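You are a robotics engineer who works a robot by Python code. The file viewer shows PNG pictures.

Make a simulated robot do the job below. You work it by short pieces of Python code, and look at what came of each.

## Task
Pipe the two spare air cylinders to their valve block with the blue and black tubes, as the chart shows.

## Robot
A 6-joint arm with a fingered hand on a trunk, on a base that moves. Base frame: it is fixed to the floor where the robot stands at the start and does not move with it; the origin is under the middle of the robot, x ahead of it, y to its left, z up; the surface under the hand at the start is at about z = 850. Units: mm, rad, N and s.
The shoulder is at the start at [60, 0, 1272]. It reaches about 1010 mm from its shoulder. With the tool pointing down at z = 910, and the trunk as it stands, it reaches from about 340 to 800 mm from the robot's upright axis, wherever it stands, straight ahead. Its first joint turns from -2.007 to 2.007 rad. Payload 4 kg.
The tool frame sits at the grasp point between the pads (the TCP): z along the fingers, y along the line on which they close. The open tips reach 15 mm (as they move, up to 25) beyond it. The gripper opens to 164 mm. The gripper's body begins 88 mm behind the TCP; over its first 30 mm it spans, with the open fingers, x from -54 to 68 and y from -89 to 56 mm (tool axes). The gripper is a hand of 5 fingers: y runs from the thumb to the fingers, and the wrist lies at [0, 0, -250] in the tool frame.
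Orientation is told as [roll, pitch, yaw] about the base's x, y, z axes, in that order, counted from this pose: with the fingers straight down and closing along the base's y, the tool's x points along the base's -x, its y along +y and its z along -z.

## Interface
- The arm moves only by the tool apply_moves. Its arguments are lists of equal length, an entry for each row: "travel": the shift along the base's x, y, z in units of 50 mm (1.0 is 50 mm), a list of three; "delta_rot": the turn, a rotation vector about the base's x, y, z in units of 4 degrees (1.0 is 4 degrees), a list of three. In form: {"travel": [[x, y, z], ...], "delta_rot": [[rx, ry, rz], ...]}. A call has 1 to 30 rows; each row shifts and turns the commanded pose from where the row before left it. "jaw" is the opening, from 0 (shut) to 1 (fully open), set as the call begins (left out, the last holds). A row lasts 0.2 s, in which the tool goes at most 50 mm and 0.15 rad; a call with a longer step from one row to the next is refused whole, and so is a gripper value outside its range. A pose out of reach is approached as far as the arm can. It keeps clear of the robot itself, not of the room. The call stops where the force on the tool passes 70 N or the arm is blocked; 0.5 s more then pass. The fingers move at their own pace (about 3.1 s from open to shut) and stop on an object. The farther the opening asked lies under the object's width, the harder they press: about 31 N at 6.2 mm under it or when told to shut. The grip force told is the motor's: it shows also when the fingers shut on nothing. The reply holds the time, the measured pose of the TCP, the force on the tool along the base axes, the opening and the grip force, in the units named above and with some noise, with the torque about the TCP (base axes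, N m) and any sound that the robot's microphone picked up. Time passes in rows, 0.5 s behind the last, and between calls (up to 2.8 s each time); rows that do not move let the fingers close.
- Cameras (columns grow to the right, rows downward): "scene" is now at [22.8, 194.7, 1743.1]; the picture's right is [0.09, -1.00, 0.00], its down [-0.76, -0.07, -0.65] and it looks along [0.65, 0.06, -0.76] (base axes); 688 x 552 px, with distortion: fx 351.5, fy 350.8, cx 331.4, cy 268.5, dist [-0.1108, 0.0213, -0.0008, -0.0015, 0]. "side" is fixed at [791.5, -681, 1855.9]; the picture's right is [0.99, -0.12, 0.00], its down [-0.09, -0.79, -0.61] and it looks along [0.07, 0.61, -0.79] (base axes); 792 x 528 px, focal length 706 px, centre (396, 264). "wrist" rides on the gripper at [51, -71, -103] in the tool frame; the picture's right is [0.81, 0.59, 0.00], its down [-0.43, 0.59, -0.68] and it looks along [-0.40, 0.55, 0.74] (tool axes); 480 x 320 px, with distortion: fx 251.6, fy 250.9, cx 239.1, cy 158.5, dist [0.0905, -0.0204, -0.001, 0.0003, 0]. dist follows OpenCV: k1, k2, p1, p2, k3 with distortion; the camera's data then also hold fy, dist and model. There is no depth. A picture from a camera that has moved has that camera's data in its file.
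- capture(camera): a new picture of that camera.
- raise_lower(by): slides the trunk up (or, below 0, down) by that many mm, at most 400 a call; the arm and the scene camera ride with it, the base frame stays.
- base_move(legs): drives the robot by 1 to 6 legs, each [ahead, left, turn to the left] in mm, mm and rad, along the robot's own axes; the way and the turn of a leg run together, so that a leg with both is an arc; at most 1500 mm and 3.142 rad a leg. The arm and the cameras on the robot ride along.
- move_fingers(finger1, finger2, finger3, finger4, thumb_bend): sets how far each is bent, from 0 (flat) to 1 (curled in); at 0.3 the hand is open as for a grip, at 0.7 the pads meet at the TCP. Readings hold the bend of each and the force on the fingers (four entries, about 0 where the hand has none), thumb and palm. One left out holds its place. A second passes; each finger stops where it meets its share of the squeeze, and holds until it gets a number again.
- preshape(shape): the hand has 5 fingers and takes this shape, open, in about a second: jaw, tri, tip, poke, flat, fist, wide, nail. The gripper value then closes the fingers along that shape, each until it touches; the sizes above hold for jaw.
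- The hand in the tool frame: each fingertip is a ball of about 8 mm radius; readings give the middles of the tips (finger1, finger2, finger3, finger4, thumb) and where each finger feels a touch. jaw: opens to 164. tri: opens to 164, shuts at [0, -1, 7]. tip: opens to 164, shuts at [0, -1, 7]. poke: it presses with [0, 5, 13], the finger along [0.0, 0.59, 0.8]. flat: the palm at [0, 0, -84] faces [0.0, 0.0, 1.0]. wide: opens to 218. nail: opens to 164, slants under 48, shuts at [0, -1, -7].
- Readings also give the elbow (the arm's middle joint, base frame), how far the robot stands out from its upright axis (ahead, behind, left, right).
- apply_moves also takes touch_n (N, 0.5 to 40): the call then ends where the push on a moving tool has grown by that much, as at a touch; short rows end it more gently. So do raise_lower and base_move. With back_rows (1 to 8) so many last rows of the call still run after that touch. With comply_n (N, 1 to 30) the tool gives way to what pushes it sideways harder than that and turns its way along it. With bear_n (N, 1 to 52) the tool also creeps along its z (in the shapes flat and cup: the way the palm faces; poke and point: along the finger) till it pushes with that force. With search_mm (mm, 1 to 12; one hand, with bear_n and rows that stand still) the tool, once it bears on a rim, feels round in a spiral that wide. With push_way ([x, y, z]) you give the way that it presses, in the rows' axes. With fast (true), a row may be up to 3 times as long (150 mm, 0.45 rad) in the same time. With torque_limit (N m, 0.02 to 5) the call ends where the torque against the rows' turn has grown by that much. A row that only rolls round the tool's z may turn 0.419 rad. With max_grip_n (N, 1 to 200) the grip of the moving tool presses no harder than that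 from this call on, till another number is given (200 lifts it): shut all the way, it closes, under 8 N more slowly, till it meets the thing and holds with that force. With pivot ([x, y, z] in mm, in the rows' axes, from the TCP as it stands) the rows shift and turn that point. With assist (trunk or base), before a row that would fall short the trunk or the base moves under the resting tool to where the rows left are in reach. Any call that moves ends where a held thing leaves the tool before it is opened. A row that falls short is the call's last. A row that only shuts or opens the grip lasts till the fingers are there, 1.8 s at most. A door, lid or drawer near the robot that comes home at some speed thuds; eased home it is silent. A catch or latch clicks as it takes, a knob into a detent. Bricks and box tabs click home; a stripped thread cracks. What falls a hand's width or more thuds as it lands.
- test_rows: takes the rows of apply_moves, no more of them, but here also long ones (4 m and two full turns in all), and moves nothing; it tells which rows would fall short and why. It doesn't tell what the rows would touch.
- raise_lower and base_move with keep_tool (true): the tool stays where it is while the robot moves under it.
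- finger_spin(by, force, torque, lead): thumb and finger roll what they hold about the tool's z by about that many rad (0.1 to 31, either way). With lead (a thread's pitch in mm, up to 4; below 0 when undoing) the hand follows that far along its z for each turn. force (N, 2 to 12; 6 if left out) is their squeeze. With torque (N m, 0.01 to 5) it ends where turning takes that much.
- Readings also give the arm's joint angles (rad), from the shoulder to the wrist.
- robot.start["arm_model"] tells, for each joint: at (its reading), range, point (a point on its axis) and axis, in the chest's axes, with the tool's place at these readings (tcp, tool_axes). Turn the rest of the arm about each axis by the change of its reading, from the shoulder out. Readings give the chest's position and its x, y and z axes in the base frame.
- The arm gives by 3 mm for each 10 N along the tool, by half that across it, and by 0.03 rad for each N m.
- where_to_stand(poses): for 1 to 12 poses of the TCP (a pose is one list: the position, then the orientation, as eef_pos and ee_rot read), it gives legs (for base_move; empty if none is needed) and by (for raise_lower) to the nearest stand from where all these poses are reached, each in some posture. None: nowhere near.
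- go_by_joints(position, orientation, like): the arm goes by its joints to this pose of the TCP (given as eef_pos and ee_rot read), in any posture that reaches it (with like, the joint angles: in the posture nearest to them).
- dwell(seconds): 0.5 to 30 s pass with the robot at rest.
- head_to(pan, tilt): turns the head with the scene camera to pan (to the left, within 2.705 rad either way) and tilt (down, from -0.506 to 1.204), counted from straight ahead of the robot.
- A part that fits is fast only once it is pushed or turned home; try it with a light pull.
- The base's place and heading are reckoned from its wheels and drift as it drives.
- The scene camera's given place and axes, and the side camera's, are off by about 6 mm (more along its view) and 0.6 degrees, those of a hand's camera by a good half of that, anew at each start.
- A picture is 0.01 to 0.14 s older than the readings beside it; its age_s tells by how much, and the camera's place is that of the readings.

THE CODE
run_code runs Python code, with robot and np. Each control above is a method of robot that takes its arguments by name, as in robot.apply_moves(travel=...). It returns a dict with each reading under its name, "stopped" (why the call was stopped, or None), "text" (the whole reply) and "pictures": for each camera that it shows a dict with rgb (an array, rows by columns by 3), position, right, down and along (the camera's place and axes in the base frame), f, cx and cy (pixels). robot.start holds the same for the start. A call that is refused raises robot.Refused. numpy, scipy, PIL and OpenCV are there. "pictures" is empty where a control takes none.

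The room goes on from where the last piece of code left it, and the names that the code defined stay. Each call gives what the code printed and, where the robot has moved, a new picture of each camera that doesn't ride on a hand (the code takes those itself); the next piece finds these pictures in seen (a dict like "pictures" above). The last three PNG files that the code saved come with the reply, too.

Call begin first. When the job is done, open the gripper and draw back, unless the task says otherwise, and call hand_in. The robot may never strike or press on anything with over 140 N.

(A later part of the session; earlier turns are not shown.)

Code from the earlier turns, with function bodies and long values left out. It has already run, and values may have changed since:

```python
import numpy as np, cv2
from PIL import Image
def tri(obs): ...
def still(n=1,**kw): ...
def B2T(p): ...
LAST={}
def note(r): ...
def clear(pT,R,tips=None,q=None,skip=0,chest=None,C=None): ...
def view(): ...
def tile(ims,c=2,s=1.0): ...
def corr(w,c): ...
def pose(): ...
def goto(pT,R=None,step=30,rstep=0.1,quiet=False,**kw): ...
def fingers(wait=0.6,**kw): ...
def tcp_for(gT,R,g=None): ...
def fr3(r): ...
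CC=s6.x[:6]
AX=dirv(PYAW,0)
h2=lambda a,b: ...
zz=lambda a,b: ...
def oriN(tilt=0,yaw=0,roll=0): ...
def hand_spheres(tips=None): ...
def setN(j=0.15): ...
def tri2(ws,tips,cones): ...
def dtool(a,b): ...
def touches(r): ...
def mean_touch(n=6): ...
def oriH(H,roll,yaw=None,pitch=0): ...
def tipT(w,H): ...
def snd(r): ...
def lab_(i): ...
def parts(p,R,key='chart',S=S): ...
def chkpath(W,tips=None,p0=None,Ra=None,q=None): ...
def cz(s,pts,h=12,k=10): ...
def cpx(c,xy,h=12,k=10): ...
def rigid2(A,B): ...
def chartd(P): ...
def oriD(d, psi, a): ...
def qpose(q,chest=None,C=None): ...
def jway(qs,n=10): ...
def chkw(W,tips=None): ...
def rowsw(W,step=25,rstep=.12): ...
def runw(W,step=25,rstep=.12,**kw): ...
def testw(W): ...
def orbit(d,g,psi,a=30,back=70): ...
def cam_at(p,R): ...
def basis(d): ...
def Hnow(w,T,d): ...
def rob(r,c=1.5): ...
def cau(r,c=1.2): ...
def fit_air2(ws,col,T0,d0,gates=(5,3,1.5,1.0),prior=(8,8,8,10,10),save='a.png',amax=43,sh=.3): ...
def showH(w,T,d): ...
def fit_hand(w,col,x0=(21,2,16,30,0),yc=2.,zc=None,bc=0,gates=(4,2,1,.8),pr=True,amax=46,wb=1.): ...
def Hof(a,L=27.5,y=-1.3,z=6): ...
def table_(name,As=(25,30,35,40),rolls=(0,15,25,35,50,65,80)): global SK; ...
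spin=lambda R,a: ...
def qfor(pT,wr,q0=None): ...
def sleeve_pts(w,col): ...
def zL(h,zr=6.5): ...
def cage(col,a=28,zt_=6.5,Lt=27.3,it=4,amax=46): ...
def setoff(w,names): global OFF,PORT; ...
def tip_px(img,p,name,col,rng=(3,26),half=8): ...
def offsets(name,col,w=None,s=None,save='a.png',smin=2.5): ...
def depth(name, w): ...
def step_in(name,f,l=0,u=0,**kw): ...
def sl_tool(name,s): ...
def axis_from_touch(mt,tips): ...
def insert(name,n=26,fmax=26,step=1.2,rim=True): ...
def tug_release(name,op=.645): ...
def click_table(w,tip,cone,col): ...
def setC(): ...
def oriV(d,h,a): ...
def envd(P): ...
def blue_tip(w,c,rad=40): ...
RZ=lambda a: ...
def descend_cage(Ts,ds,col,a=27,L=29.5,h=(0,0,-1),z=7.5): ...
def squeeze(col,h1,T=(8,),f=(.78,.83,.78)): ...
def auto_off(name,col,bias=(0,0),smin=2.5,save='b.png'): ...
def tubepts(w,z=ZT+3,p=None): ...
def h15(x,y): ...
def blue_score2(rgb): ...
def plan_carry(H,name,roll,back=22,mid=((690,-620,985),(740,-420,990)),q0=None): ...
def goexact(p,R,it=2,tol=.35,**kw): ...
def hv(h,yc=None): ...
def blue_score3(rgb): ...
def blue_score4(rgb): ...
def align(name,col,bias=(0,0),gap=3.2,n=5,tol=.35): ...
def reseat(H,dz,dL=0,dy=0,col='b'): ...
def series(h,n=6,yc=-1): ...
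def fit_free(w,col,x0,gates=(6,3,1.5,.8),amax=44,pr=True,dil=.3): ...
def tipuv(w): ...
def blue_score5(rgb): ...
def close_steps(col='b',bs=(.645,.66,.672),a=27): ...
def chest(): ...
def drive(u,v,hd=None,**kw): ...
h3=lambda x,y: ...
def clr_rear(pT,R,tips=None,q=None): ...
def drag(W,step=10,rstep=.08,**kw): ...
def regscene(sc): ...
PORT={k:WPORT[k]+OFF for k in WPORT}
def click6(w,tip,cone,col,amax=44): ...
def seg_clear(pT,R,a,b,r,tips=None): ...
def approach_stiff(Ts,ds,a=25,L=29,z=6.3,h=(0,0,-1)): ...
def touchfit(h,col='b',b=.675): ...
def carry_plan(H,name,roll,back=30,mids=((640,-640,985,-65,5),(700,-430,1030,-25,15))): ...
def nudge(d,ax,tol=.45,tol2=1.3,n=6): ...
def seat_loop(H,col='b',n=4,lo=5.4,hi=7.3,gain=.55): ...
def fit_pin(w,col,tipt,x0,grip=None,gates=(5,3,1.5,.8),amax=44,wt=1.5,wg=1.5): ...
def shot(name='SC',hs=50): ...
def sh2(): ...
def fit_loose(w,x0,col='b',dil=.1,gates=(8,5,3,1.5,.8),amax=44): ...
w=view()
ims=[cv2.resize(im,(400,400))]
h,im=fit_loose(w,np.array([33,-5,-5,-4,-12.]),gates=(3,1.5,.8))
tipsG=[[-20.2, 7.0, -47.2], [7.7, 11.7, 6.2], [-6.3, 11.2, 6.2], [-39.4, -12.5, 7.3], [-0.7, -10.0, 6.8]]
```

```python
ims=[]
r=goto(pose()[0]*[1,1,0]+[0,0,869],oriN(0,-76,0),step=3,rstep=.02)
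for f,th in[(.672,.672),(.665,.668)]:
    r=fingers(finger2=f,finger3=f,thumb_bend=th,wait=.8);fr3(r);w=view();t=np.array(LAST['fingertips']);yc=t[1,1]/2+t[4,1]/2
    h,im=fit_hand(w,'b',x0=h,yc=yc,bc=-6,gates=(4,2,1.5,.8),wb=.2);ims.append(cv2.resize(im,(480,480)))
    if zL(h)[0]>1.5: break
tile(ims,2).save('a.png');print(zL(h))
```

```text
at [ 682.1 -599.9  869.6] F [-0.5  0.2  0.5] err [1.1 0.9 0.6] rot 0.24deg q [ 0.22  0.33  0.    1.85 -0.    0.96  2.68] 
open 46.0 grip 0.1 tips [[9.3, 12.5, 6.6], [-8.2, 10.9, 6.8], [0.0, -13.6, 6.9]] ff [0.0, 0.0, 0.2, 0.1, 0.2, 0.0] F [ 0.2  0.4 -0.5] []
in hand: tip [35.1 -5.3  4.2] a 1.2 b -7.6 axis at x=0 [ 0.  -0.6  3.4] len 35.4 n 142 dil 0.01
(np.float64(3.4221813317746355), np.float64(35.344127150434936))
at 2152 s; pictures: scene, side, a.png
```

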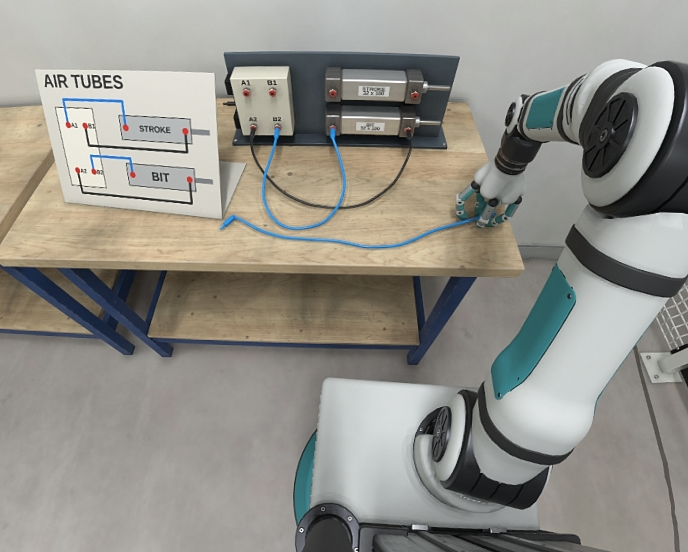

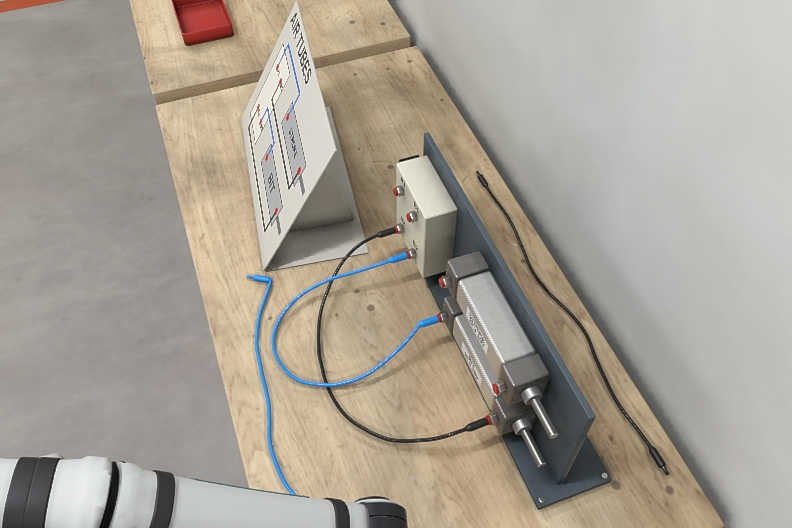

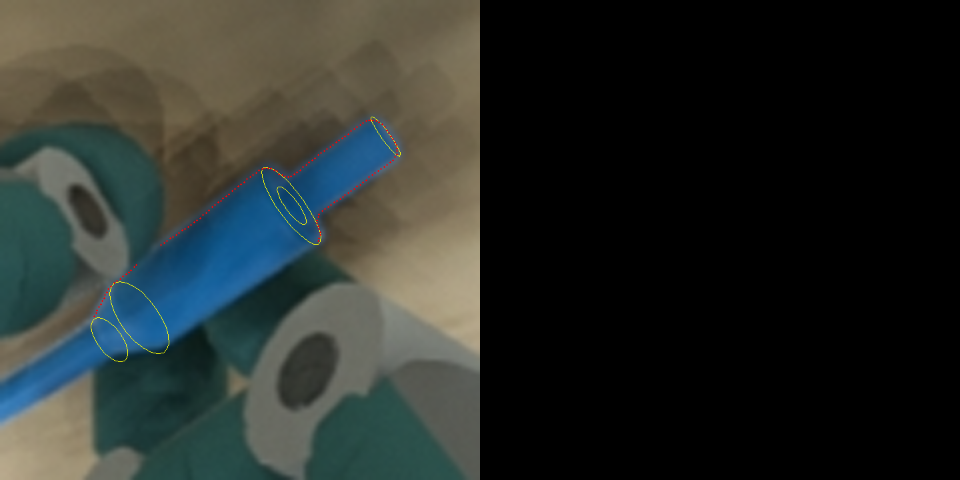

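```python
note(still(1,max_grip_n=8))
r=fingers(finger2=.78,finger3=.69,thumb_bend=.78,wait=1.2);fr3(r)
w=view();t=np.array(LAST['fingertips']);h,im=fit_hand(w,'b',x0=h,yc=t[1,1]/2+t[4,1]/2,bc=-8,gates=(4,2,1.5,.8),wb=.2)
W=[(np.array([678,-625,874.]),oriN(0,-80,0)),(np.array([666,-680,873.]),oriN(0,-84,0)),(np.array([655,-738,866.]),oriN(0,-84,0))]
if r['finger forces'][4]>1.5 and chkw(W[:2],tips=LAST['fingertips']): r=drag(W,step=10)
```

```text
open 43.9 grip 5.4 tips [[6.7, 10.4, 5.3], [-7.9, 11.6, 7.9], [0.4, -10.0, 5.7]] ff [0.0, 3.7, 1.7, 0.0, 5.0, 0.1] F [-0.3  0.7  0.1] ['touch: [-, [5.7, 6.3, 4.5], [-5.8, 6.2, 5.0], -, [0.9, -4.8, 3.9]]']
in hand: tip [35.3 -6.9 -2.2] a -5.0 b -11.4 axis at x=0 [0.  0.2 0.9] len 36.1 n 127 dil -0.14
way {'table': 4, 'panel': 179, 'fit': 213, 'chart': 516, 'wall': 406} ikerr 0.0 margin 0.30 min|q5| 0.96 qend [ 0.37  0.35  0.    1.82 -0.    0.97  2.66]
at 2155 s; pictures: scene, side
```

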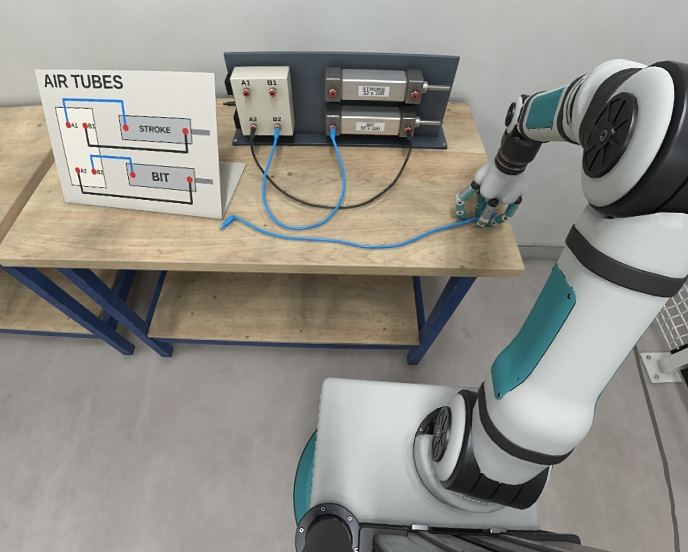

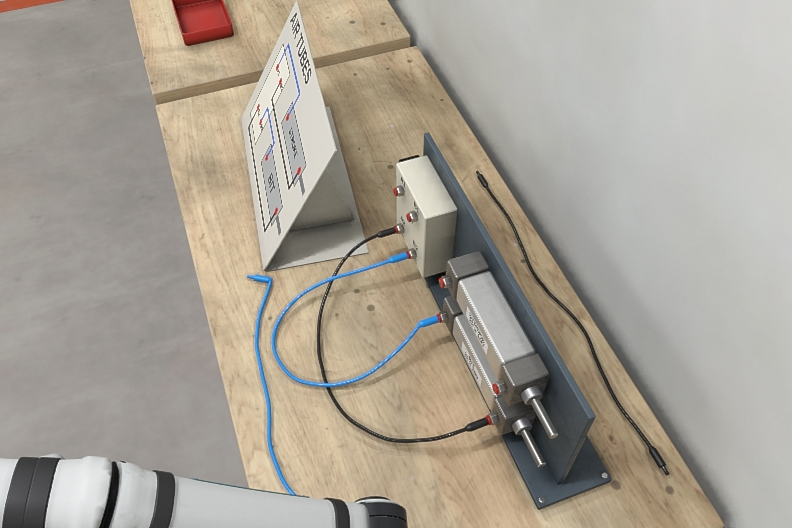

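```python
W=[(np.array([680,-604,876.]),oriN(0,-78,0)),(np.array([666,-680,875.]),oriN(0,-84,0)),(np.array([656,-738,870.]),oriN(0,-84,0))]
r=drag(W,step=10);w=view();Image.fromarray(w['rgb']).resize((960,640),Image.LANCZOS).save('b.png')
```

```text
at [ 679.7 -604.4  877. ] F [-0.7  0.5 -0.3] err [-0.3 -0.4  1. ] rot 0.46deg q [ 0.22  0.32  0.    1.85 -0.    0.98  2.7 ] 
   ff [0.1, 3.7, 1.6, 0.0, 5.1, 0.0]
at [ 663.6 -680.7  873.3] F [-0.6 -0.3 -0.3] err [-2.4 -0.7 -1.7] rot 0.40deg q [ 0.37  0.34  0.    1.83 -0.01  0.97  2.66] 
   ff [0.0, 3.7, 1.6, 0.0, 5.0, 0.1]
at [ 657.3 -737.7  870.8] F [-0.5 -0.1  0.2] err [1.3 0.3 0.8] rot 0.42deg q [0.48 0.39 0.   1.77 0.01 0.98 2.55] 
   ff [0.1, 3.8, 1.7, 0.0, 5.0, 0.0]
at 2161 s; pictures: scene, side, a.png, b.png
```

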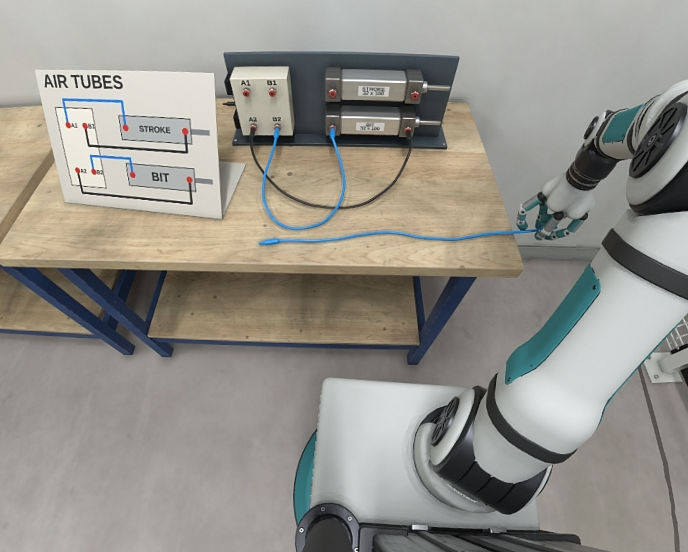

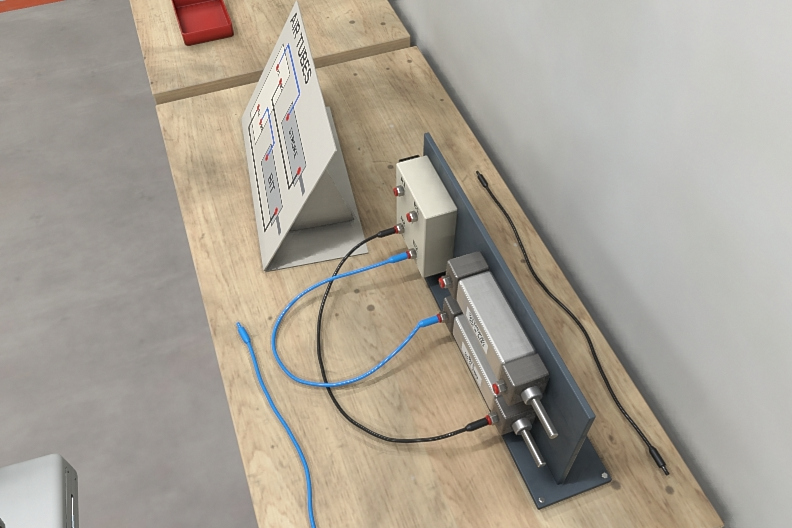

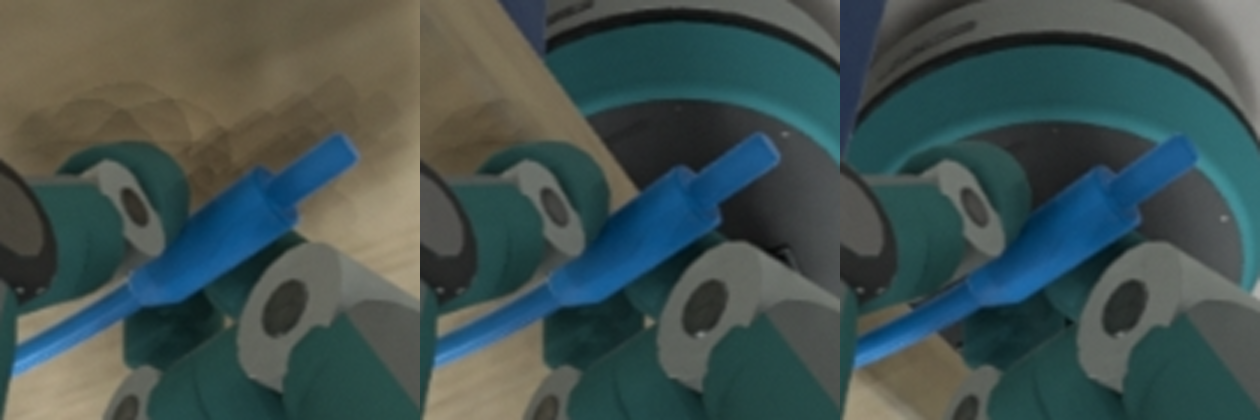

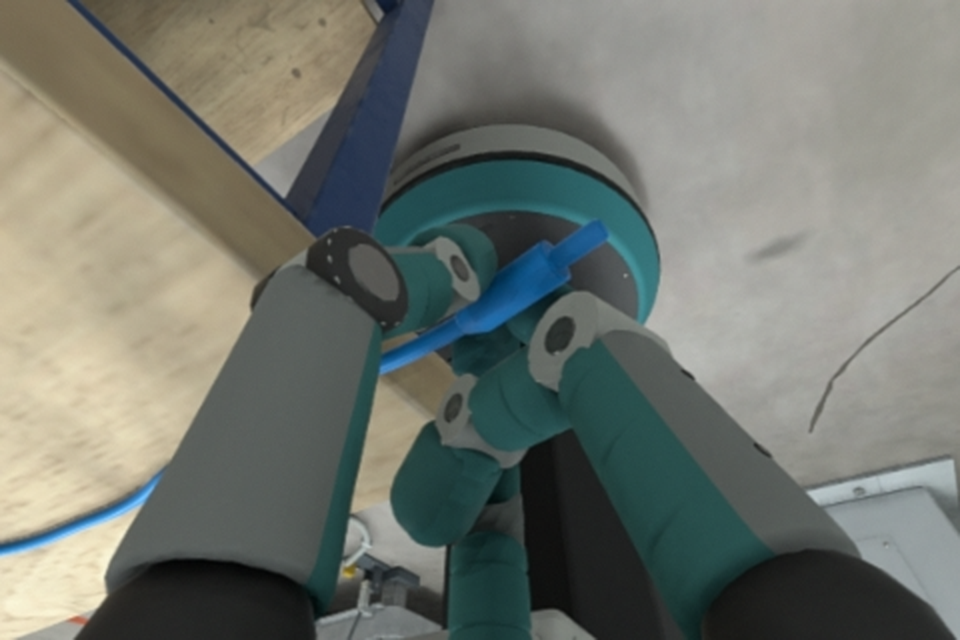

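```python
r=goto(pose()[0]+[0,0,-10],None,step=3,touch_n=3)
r=fingers(finger2=.645,finger3=.645,thumb_bend=.64,wait=2);fr3(r)
ws=[view()]
p=pose()[0]
for d,R_ in[((0,-5,15),oriN(0,-90,0)),((-35,-10,22),oriN(0,-90,0)),((35,-20,22),oriN(0,-90,0))]:
    r=goto(p+d,R_,step=8,quiet=True);still(3);ws.append(view())
tile([x['rgb'] for x in ws],2,1.5).save('a.png')
```

```text
at [ 656.  -735.9  860. ] F [ 0.5 -0.5 -0.2] err [-0.9  1.6 -1. ] rot 0.10deg q [0.48 0.4  0.   1.78 0.01 0.96 2.55] 
open 47.6 grip 0.1 tips [[11.0, 15.9, 7.1], [-11.6, 17.3, 8.1], [0.1, -20.0, 6.0]] ff [0.0, 0.0, 0.0, 0.1, 0.1, 0.0] F [ 0.  -0.4  0. ] []
at 2174 s; pictures: scene, side, a.png
```

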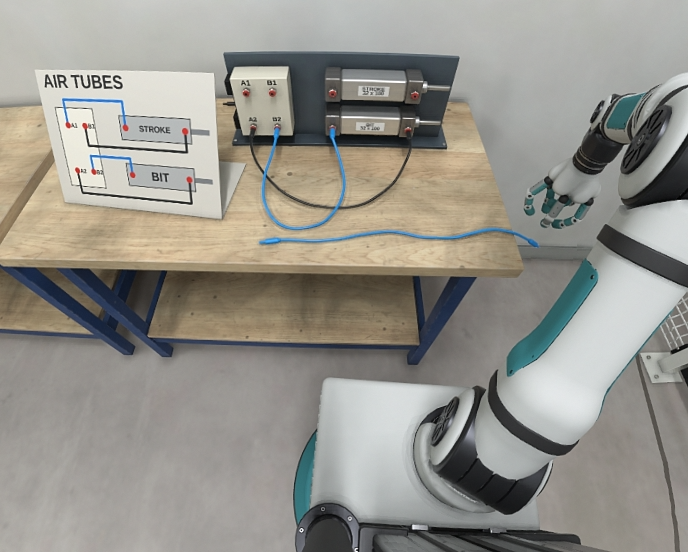

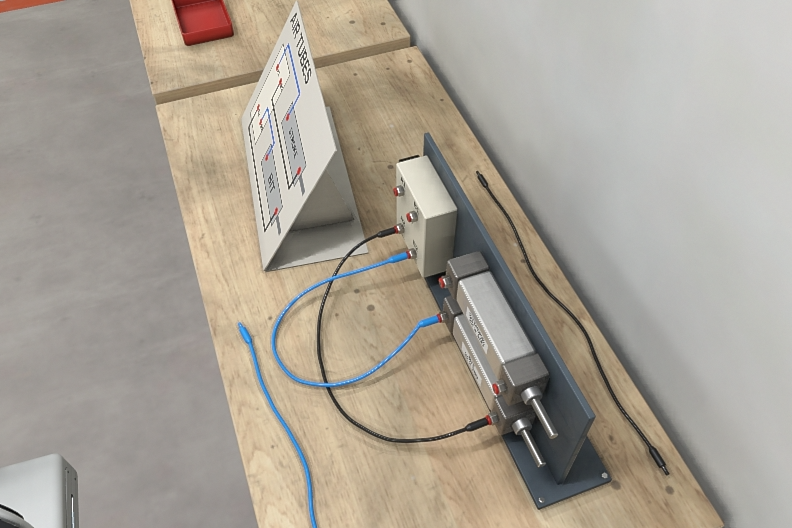

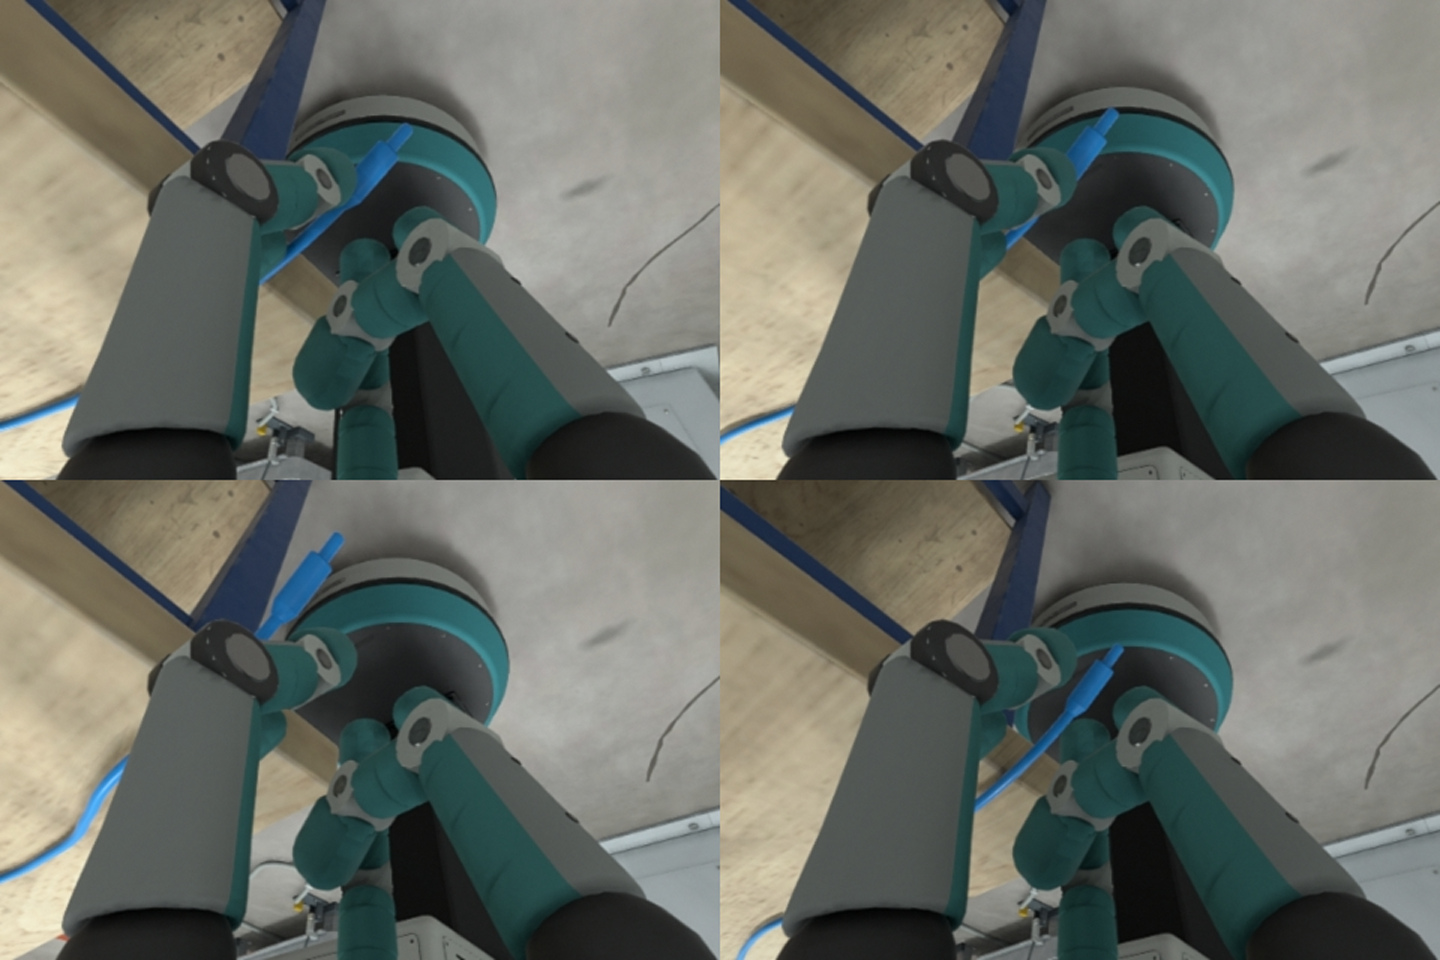

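```python
tipc=[(407,127),(1112-720,111),(337,536-480),(1119-720,648-480)];conec=[(357,202),None,(276,621-480),(1070-720,715-480)]
ps=[corr(x,CC) for x in ws]
Tt=tri(*[(p_,h15(*u)) for p_,u in zip(ps,tipc)]) if False else None
```

```text
at 2174 s; pictures: none, as the robot has not moved
```

```python
Tt,e=tri([(p_,*h15(*u)) for p_,u in zip(ps,tipc)]);Tc,e2=tri([(p_,*h15(*u)) for p_,u in zip(ps,conec) if u]);Tt=B2T(Tt);Tc=B2T(Tc);print(Tt,e,Tc,e2,np.linalg.norm(Tt-Tc))
Ts,ds=fit_air2([ws[0],ws[2],ws[3]],'b',Tt,Tt-Tc)
for a in(10,14):
    Rg=oriV(ds,(0,0,-1),a);pg=tcp_for(Ts-ds*29,Rg,np.array([0,-1.5,6.4]));print(a,pg,B2T(Rg[:,2]));chkw([(pg-B2T(Rg[:,2])*36,Rg),(pg,Rg)])
```

```text
[ 659.49 -758.53  808.34] [0.69, 0.71, 0.15, 0.52] [ 657.9  -728.97  841.87] [3.59, 2.13, 2.88] 44.72900456894924
air: tip [ 656.7 -757.9  802.5] dir [ 0.08 -0.79 -0.6 ] n [30, 82, 59] shift [ 0.7 -0.1 -0.3 -0.6 -0.1  0.5 -0.1  0.2 -0.1  0.3]
10 [ 653.18 -738.03  825.71] [-0.05  0.46 -0.89]
way {'table': 9, 'panel': 261, 'fit': 314, 'chart': 657, 'wall': 416} ikerr 0.0 margin 0.04 min|q5| 1.12 qend [0.64 0.66 0.   1.54 0.36 1.3  2.24]
14 [ 653.14 -737.63  825.9 ] [-0.04  0.39 -0.92]
way {'table': 6, 'panel': 261, 'fit': 313, 'chart': 655, 'wall': 416} ikerr 0.0 margin 0.10 min|q5| 1.11 qend [0.62 0.62 0.   1.58 0.32 1.23 2.26]
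at 2174 s; pictures: a.png
```

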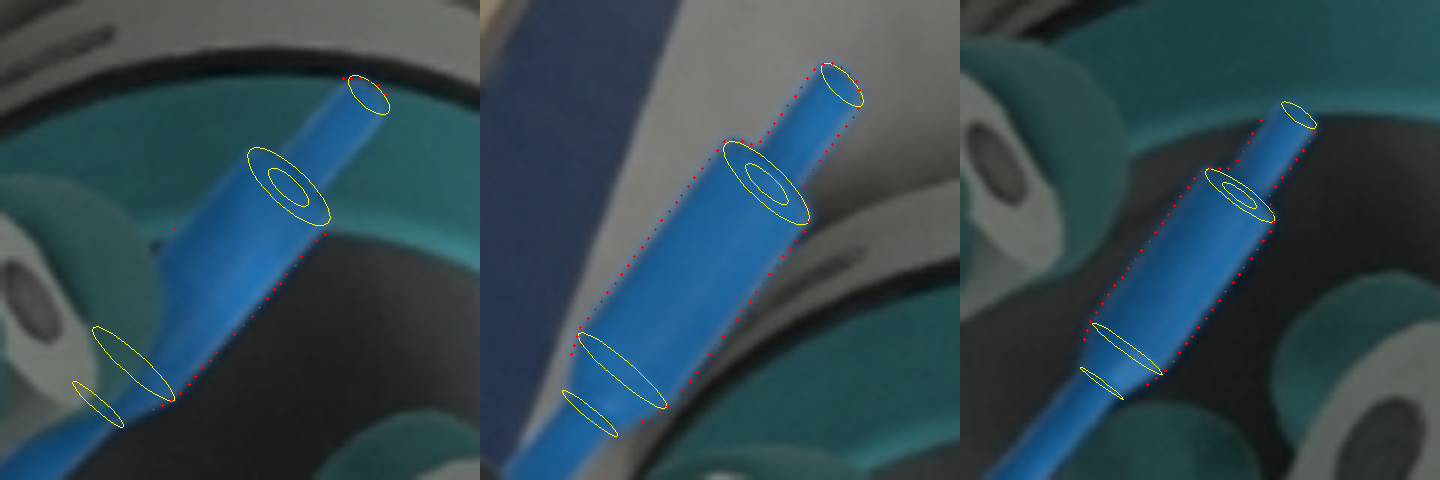

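```python
r=fingers(finger2=.63,finger3=.63,thumb_bend=.63,wait=.8)
Rg,pg,wx=approach_stiff(Ts,ds,a=12,L=29,z=6.4)
w=view();h0=Hnow(w,Ts,ds);print('pred',h0.round(1),zL(h0))
h,im=fit_free(w,'b',h0,dil=.25);Image.fromarray(im).save('a.png');Image.fromarray(w['rgb']).resize((960,640),Image.LANCZOS).save('b.png');print(LAST['finger forces'])
```

```text
way {'table': 8, 'panel': 260, 'fit': 313, 'chart': 655, 'wall': 416} ikerr 0.0 margin 0.07 min|q5| 1.12 qend [0.63 0.64 0.   1.56 0.34 1.26 2.27]
at [ 656.2 -753.2  856.7] F [ 0.4  0.8 -0.3] err [ 0.  -0.2 -1.7] rot 0.31deg q [0.65 0.62 0.   1.5  0.33 1.35 2.36] 
at [ 655.  -738.3  831.8] F [-0.1 -0.3  0.7] err [0.3 0.6 3.2] rot 0.38deg q [0.64 0.64 0.   1.56 0.34 1.27 2.36] 
at [ 652.6 -739.9  824.5] F [-0.1 -0.4 -1. ] err [-0.6 -2.1 -1.3] rot 0.24deg q [0.63 0.64 0.   1.56 0.33 1.27 2.26] 
pred [26.1 -2.5 12.  12.  -1.1] (np.float64(6.4928812933227595), np.float64(26.69212083530249))
free: tip [24.9  1.1 15.8] a 14.4 b 0.2 axis at x=0 [0.  1.  9.4] len 25.7 n 177 dil 0.10
[0.0, 0.0, 0.1, 0.1, 0.0, 0.1]
at 2182 s; pictures: scene, side, a.png, b.png
```

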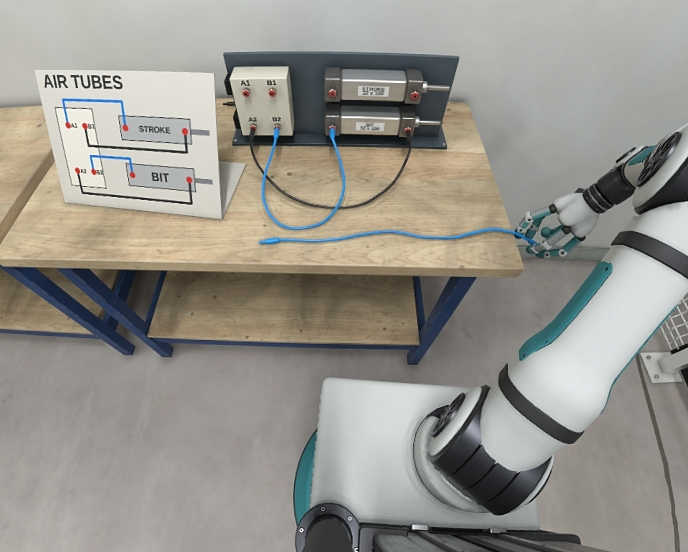

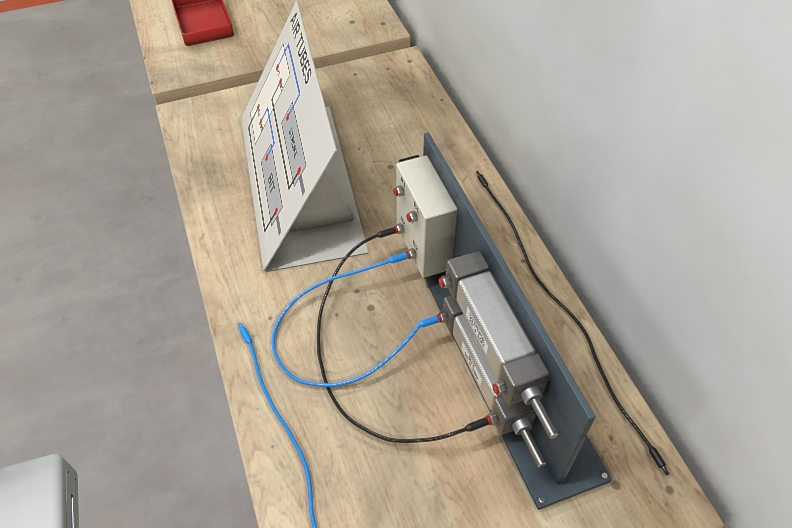

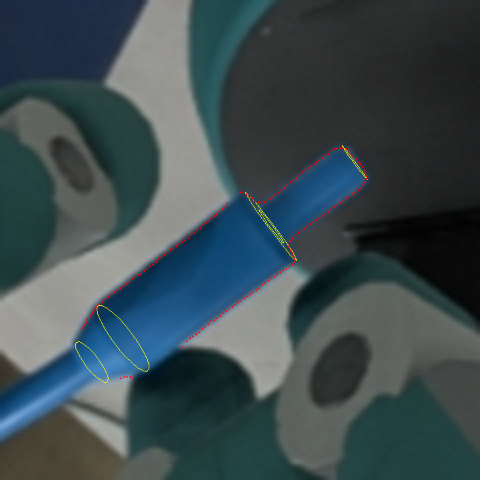

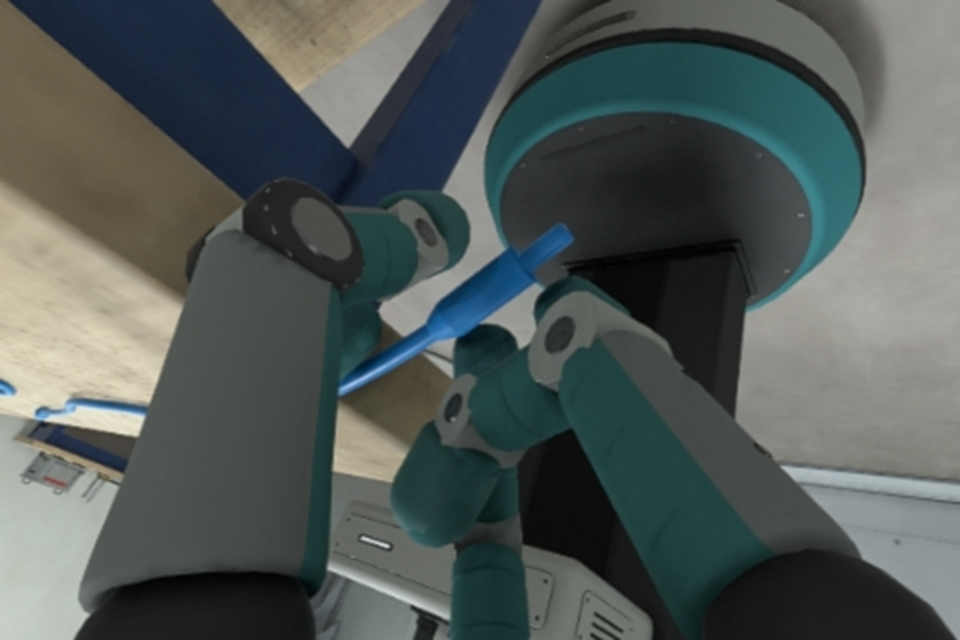

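```python
R=pose()[1];nudge(-ds*3+B2T(R[:,2])*.8,ds)
h=close_steps('b',bs=(.645,.66,.672),a=13);print(zL(h),touches(LAST))
```

```text
nudge 4 left [ 0.6  0.6 -0.5]
free: tip [27.9 -0.7 15.7] a 13.7 b -0.3 axis at x=0 [ 0.  -0.5  8.9] len 28.7 n 190 dil 0.11
0.645 [[11.9, 15.8, 5.7], [-12.6, 16.0, 6.8], [0.0, -20.7, 5.9]] [0.0, 0.1, 0.0] [ 0.3 -0.3]
in hand: tip [28.4 -1.7 14.1] a 13.4 b -0.5 axis at x=0 [ 0.  -1.4  7.3] len 29.2 n 190 dil 0.02
0.66 [[9.9, 12.6, 7.0], [-9.2, 12.9, 7.0], [0.0, -15.9, 8.0]] [0.0, 0.0, 0.1] [0.8 0.9]
in hand: tip [28.6 -1.7 12.8] a 13.0 b -0.7 axis at x=0 [ 0.  -1.4  6.2] len 29.3 n 169 dil 0.04
0.672 [[8.9, 10.3, 6.5], [-9.1, 12.1, 5.9], [-0.5, -13.8, 6.1]] [1.1, 0.3, 1.4] [0.5 1.7]
in hand: tip [28.3 -1.7 12.5] a 15.0 b -0.7 axis at x=0 [ 0.  -1.4  4.9] len 29.3 n 116 dil 0.13
(np.float64(4.916215310888009), np.float64(28.92082503919558)) [None, [7.9, 3.8, 7.0], [-9.2, 4.7, 5.1], None, [-0.1, -7.7, 6.4]]
at 2193 s; pictures: scene, side, a.png
```

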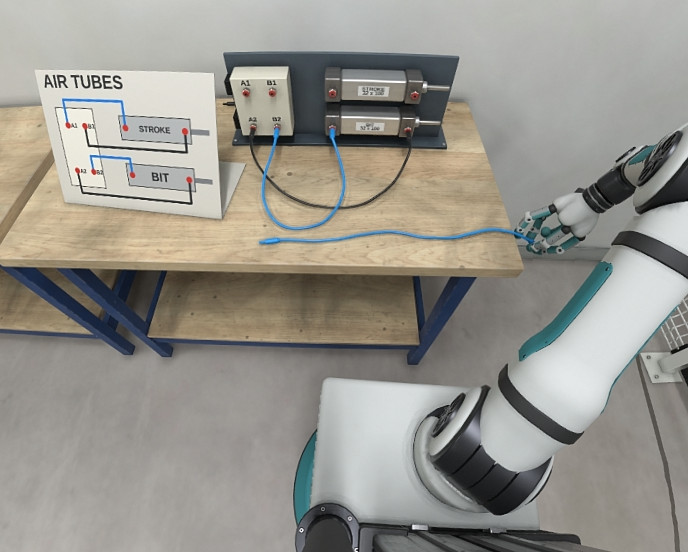

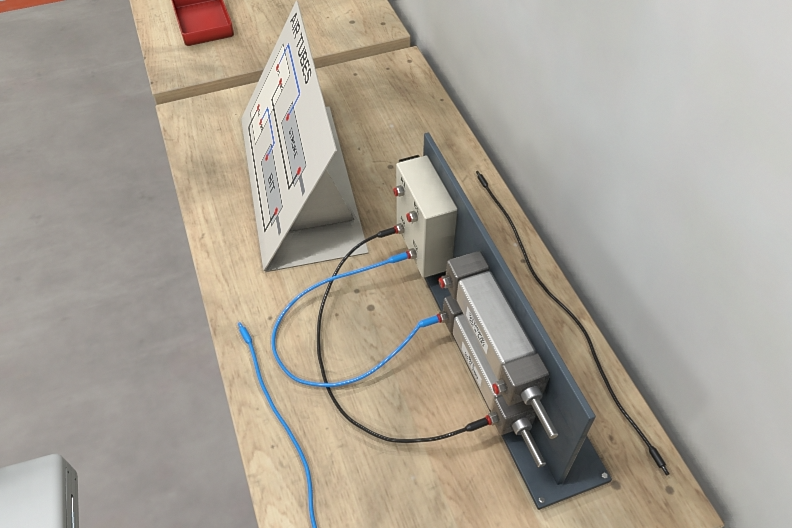

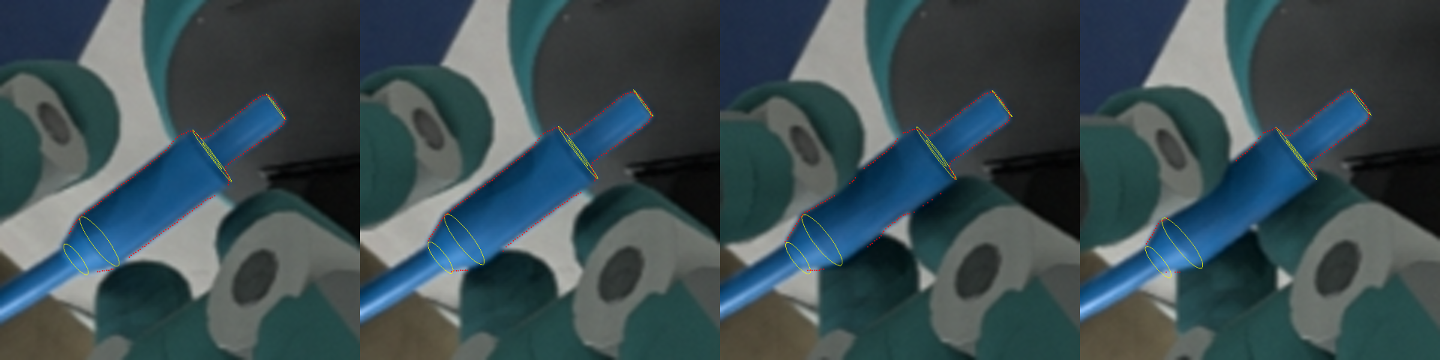

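```python
note(still(1,max_grip_n=24))
H,yc=squeeze('b',h,T=(4,6));print(zL(H),yc)
```

```text
open 44.4 grip 14.1 tips [[7.3, 11.2, 5.9], [-7.5, 11.8, 5.8], [0.8, -11.5, 7.0]] ff [0.0, 7.5, 7.1, 0.0, 13.4, 0.1] F [-0.   0.4 -0.7] ['touch: [-, [6.8, 7.1, 5.6], [-6.2, 5.8, 5.1], -, [0.1, -5.9, 6.0]]']
in hand: tip [29.  -1.1  9. ] a 9.2 b -2.5 axis at x=0 [0.  0.2 4.3] len 29.4 n 101 dil 0.01
touch axis [[6.5, 1.7, 6.3], [-4.1, 1.1, 4.1], [-0.9, -1.0, 5.0]] z at x=0 [5.2 4.8 5.2]
in hand: tip [29.  -0.8  9.3] a 9.7 b -2.0 axis at x=0 [0.  0.2 4.4] len 29.4 n 97 dil 0.03
in hand: tip [29.  -1.1  9. ] a 9.3 b -2.6 axis at x=0 [0.  0.2 4.2] len 29.4 n 100 dil 0.06
open 44.4 grip 14.0 tips [[7.3, 11.2, 5.9], [-7.5, 11.8, 5.8], [0.8, -11.5, 7.0]] ff [0.0, 7.5, 7.0, 0.0, 13.5, 0.1] F [0.1 0.2 0.5] ['touch: [-, [6.8, 7.8, 6.8], [-6.4, 5.6, 5.5], -, [-0.6, -6.2, 6.4]]']
(np.float64(4.233877562286855), np.float64(29.07897667336504)) 0.18333333333333401
at 2212 s; pictures: scene, side, a.png
```

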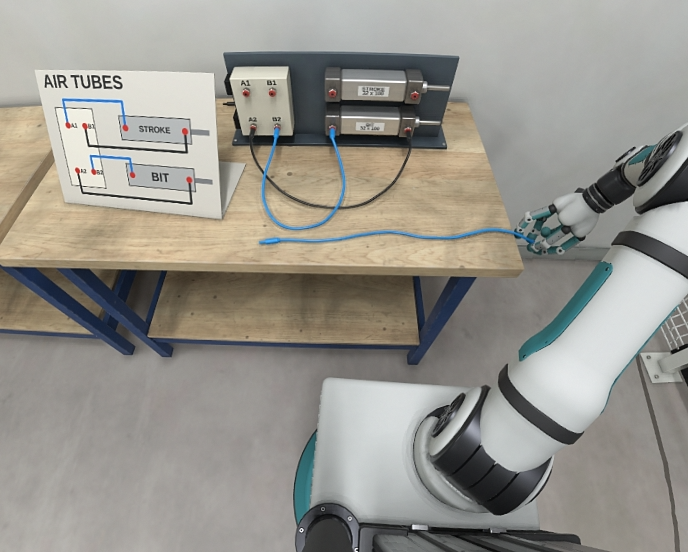

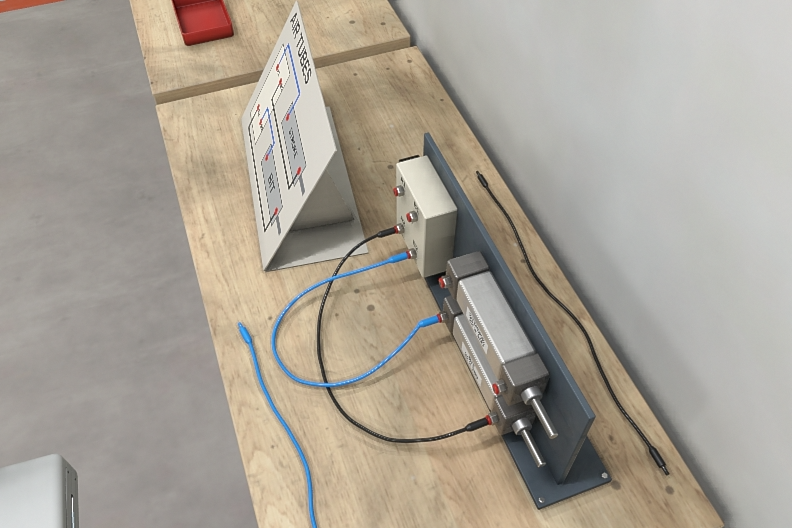

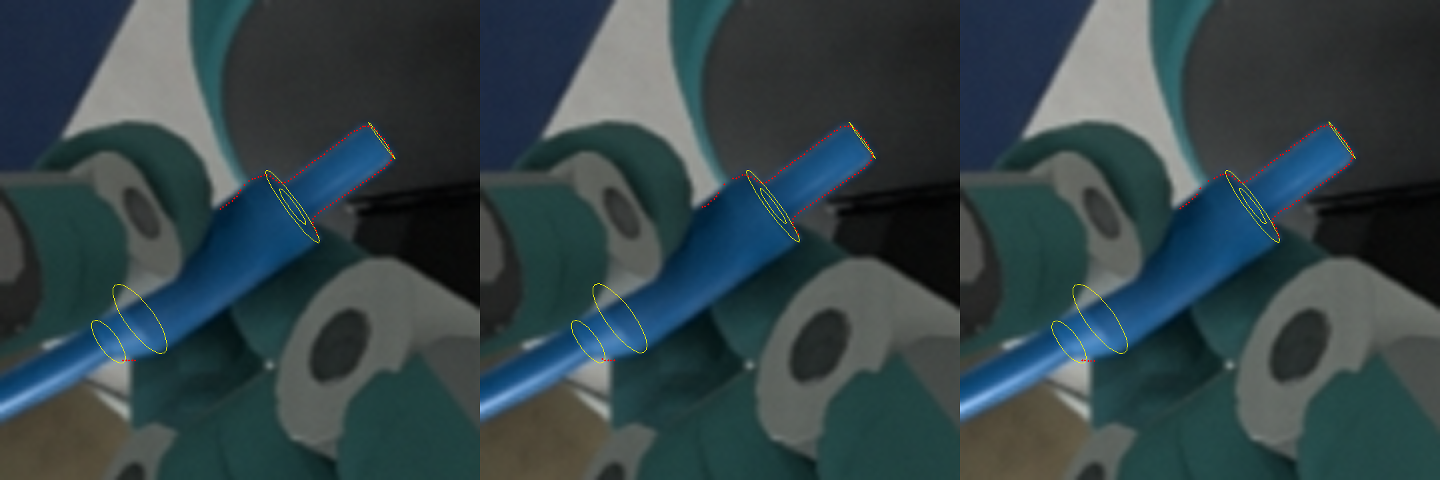

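```python
H[3]+=3
H2,yc2=seat_loop(H,'b',n=2,lo=5.2,hi=7.0,gain=.7)
print(H2,yc2)
if H2 is not None: H=H2;yc=yc2;print(zL(H))
```

```text
nudge 2 left [0.9 0.7 0. ]
[[7.5, 9.3, 6.6], [-7.4, 10.2, 6.4], [0.1, -16.1, 5.8]] [0.8, 1.0, 1.7] yc -3.2 [None, [6.9, 2.9, 6.4], [-8.3, 3.3, 5.8], None, [-0.3, -9.2, 7.0]]
in hand: tip [28.9 -3.3 11.4] a 11.4 b -0.6 axis at x=0 [ 0.  -3.   5.6] len 29.5 n 124 dil 0.04
open 45.3 grip 12.8 tips [[6.1, 7.2, 3.5], [-5.6, 6.5, 4.5], [0.6, -11.7, 6.5]] ff [0.1, 8.8, 8.3, 0.1, 9.0, 0.0] F [-0.5  0.6  0.9] ['touch: [-, [3.2, 6.1, 4.6], [-3.0, 5.8, 4.7], -, [0.4, -7.5, 5.8]]']
in hand: tip [28.6 -0.6 12.1] a 13.7 b 0.2 axis at x=0 [ 0.  -0.7  5.1] len 29.5 n 99 dil 0.10
touch axis [[-1.9, 4.2, 4.9], [1.8, 3.8, 3.2], [-0.6, -1.9, 5.3]] z at x=0 [5.3 2.7 5.4]
open 45.3 grip 12.8 tips [[6.1, 7.2, 3.5], [-5.6, 6.5, 4.5], [0.6, -11.7, 6.5]] ff [0.1, 8.8, 8.3, 0.1, 9.0, 0.0] F [-0.5  0.6  0.9] ['touch: [-, [3.2, 6.1, 4.6], [-3.0, 5.8, 4.7], -, [0.4, -7.5, 5.8]]']
nudge 5 left [1.6 0.8 0.8]
[[8.8, 10.6, 7.9], [-9.1, 11.8, 7.1], [0.0, -14.7, 6.9]] [0.0, 0.3, 0.4] yc -1.8 [None, None, None, None, None]
in hand: tip [27.2 -1.8 15.2] a 11.3 b -0.1 axis at x=0 [ 0.  -1.7  9.8] len 27.7 n 131 dil 0.06
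open 43.7 grip 17.1 tips [[6.3, 10.8, 5.6], [-6.3, 10.7, 6.2], [0.0, -9.3, 6.4]] ff [0.0, 9.7, 9.9, 0.0, 15.0, 0.1] F [-0.5  0.7 -0.8] ['touch: [-, [4.6, 8.4, 9.8], [-5.1, 7.7, 7.2], -, [0.1, -3.9, 8.5]]']
in hand: tip [25.9  2.7 19.2] a 13.7 b 1.3 axis at x=0 [ 0.   2.1 12.9] len 26.6 n 92 dil 0.16
touch axis [[3.7, 5.4, 14.3], [-3.1, 3.2, 7.9], [0.0, 1.2, 10.0]] z at x=0 [13.4  8.6 10. ]
open 43.7 grip 17.1 tips [[6.3, 10.8, 5.6], [-6.3, 10.7, 6.2], [0.0, -9.3, 6.4]] ff [0.0, 9.7, 9.9, 0.0, 15.0, 0.1] F [-0.5  0.7 -0.8] ['touch: [-, [4.6, 8.4, 9.8], [-5.1, 7.7, 7.2], -, [0.1, -3.9, 8.5]]']
[25.87  2.65 19.19 13.67  1.28] None
(np.float64(12.8957077433673), np.float64(28.144127202793207))
at 2249 s; pictures: scene, side, a.png
```

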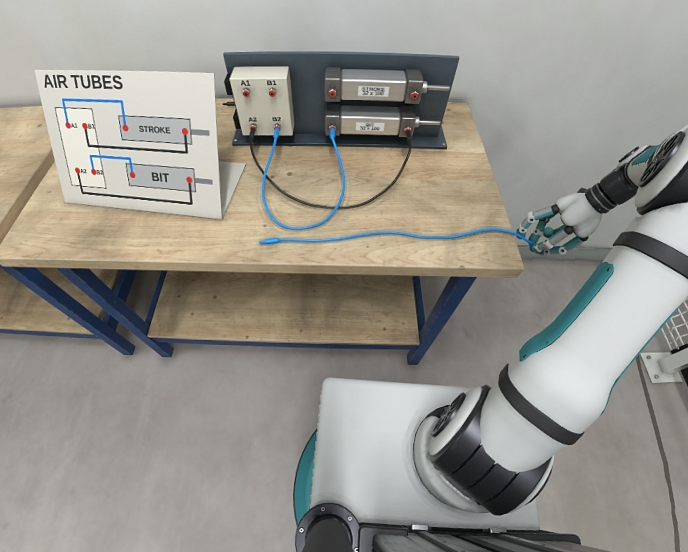

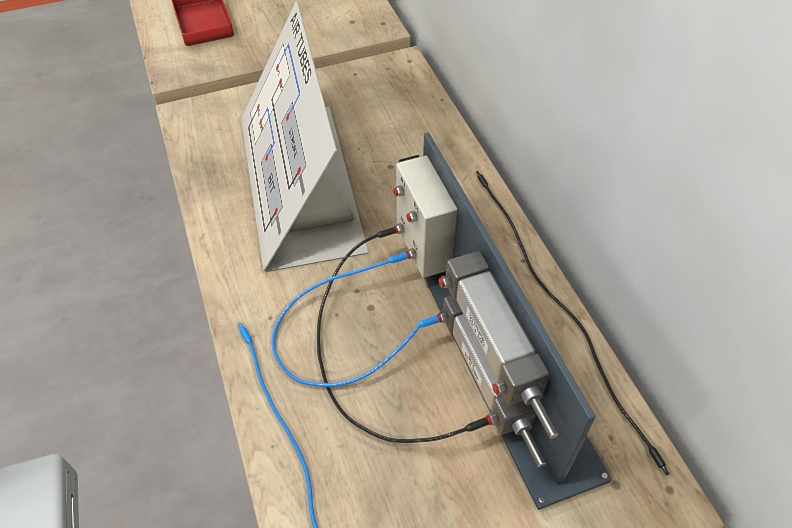

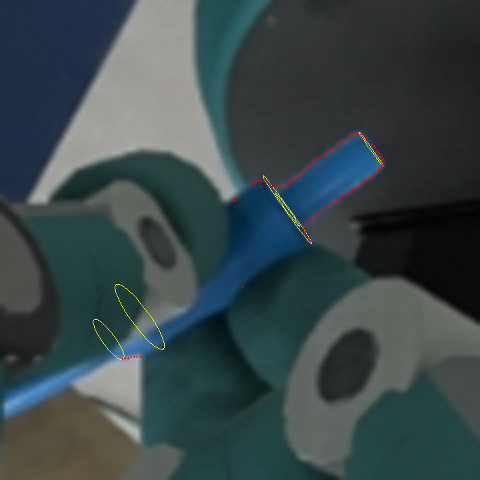

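```python
def seat2(h,col='b',zt=6.2,Lt=29,n=4,tol=.55,b=.675,open0=True):
    for i in range(n):
        z_,L_=zL(h);R=pose()[1];a=np.radians(h[3]);perp=B2T(R@np.array([-np.sin(a),0,np.cos(a)]));axT=B2T(R@dtool(h[3],0))
        fingers(finger2=.65,finger3=.65,thumb_bend=.65,wait=1.0)
        nudge(perp*(z_-zt)*.9+axT*(L_-Lt)*.8*(abs(L_-Lt)>1)+B2T(R[:,1])*0,perp,tol=.4,tol2=1.5,n=4)
        fingers(finger2=.665,finger3=.665,thumb_bend=.668,wait=.5);h=touchfit(Hof(h[3],Lt,-1.5,zt),col,b=b)
        if abs(zL(h)[0]-zt)<tol and abs(zL(h)[1]-Lt)<2.2: return h,True
    return h,False
h,ok=seat2(Hof(11.5,27.7,-1.7,9.6));print(ok,zL(h))
if ok: H,yc=squeeze('b',h,T=(5,));print(zL(H),yc)
```

```text
nudge 2 left [-0.2  0.  -0.3]
[[8.2, 11.7, 7.8], [-8.8, 11.8, 7.1], [-0.7, -13.0, 6.7]] [0.8, 0.4, 1.2] yc -0.6 [None, [8.2, 4.3, 8.1], [-9.2, 5.4, 7.6], None, [0.0, -5.7, 8.0]]
in hand: tip [27.3 -0.6 16.5] a 15.3 b -0.1 axis at x=0 [ 0.  -0.6  9.1] len 28.3 n 120 dil 0.03
nudge 1 left [-0.   0.4  0.9]
[[8.8, 10.8, 8.2], [-7.7, 11.6, 7.0], [0.0, -13.7, 7.4]] [0.8, 0.3, 1.1] yc -1.2 [None, [8.6, 4.2, 8.2], None, None, [0.6, -7.7, 7.3]]
in hand: tip [27.5 -1.4 15.3] a 16.0 b -0.7 axis at x=0 [ 0.  -1.1  7.4] len 28.6 n 115 dil 0.08
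nudge 2 left [ 0.7  0.1 -0.2]
[[8.6, 11.1, 7.0], [-8.1, 11.6, 7.0], [-0.3, -14.8, 5.4]] [0.1, 0.1, 0.1] yc -1.7 [None, None, None, None, None]
in hand: tip [28.7 -1.8  7.3] a 11.1 b -0.5 axis at x=0 [ 0.  -1.6  1.7] len 29.3 n 138 dil -0.01
nudge 3 left [ 0.6 -0.3  0.5]
[[9.3, 9.8, 4.7], [-7.6, 10.1, 4.9], [-0.4, -15.0, 4.7]] [0.6, 0.4, 1.0] yc -2.5 [None, [7.9, 3.5, 4.8], [-7.2, 4.0, 2.3], None, [-0.1, -7.1, 2.6]]
in hand: tip [27.8 -3.   6.9] a 9.0 b -1.4 axis at x=0 [ 0.  -2.3  2.5] len 28.2 n 138 dil -0.00
False (np.float64(2.4950704613222694), np.float64(27.56001882290809))
at 2288 s; pictures: scene, side, a.png
```

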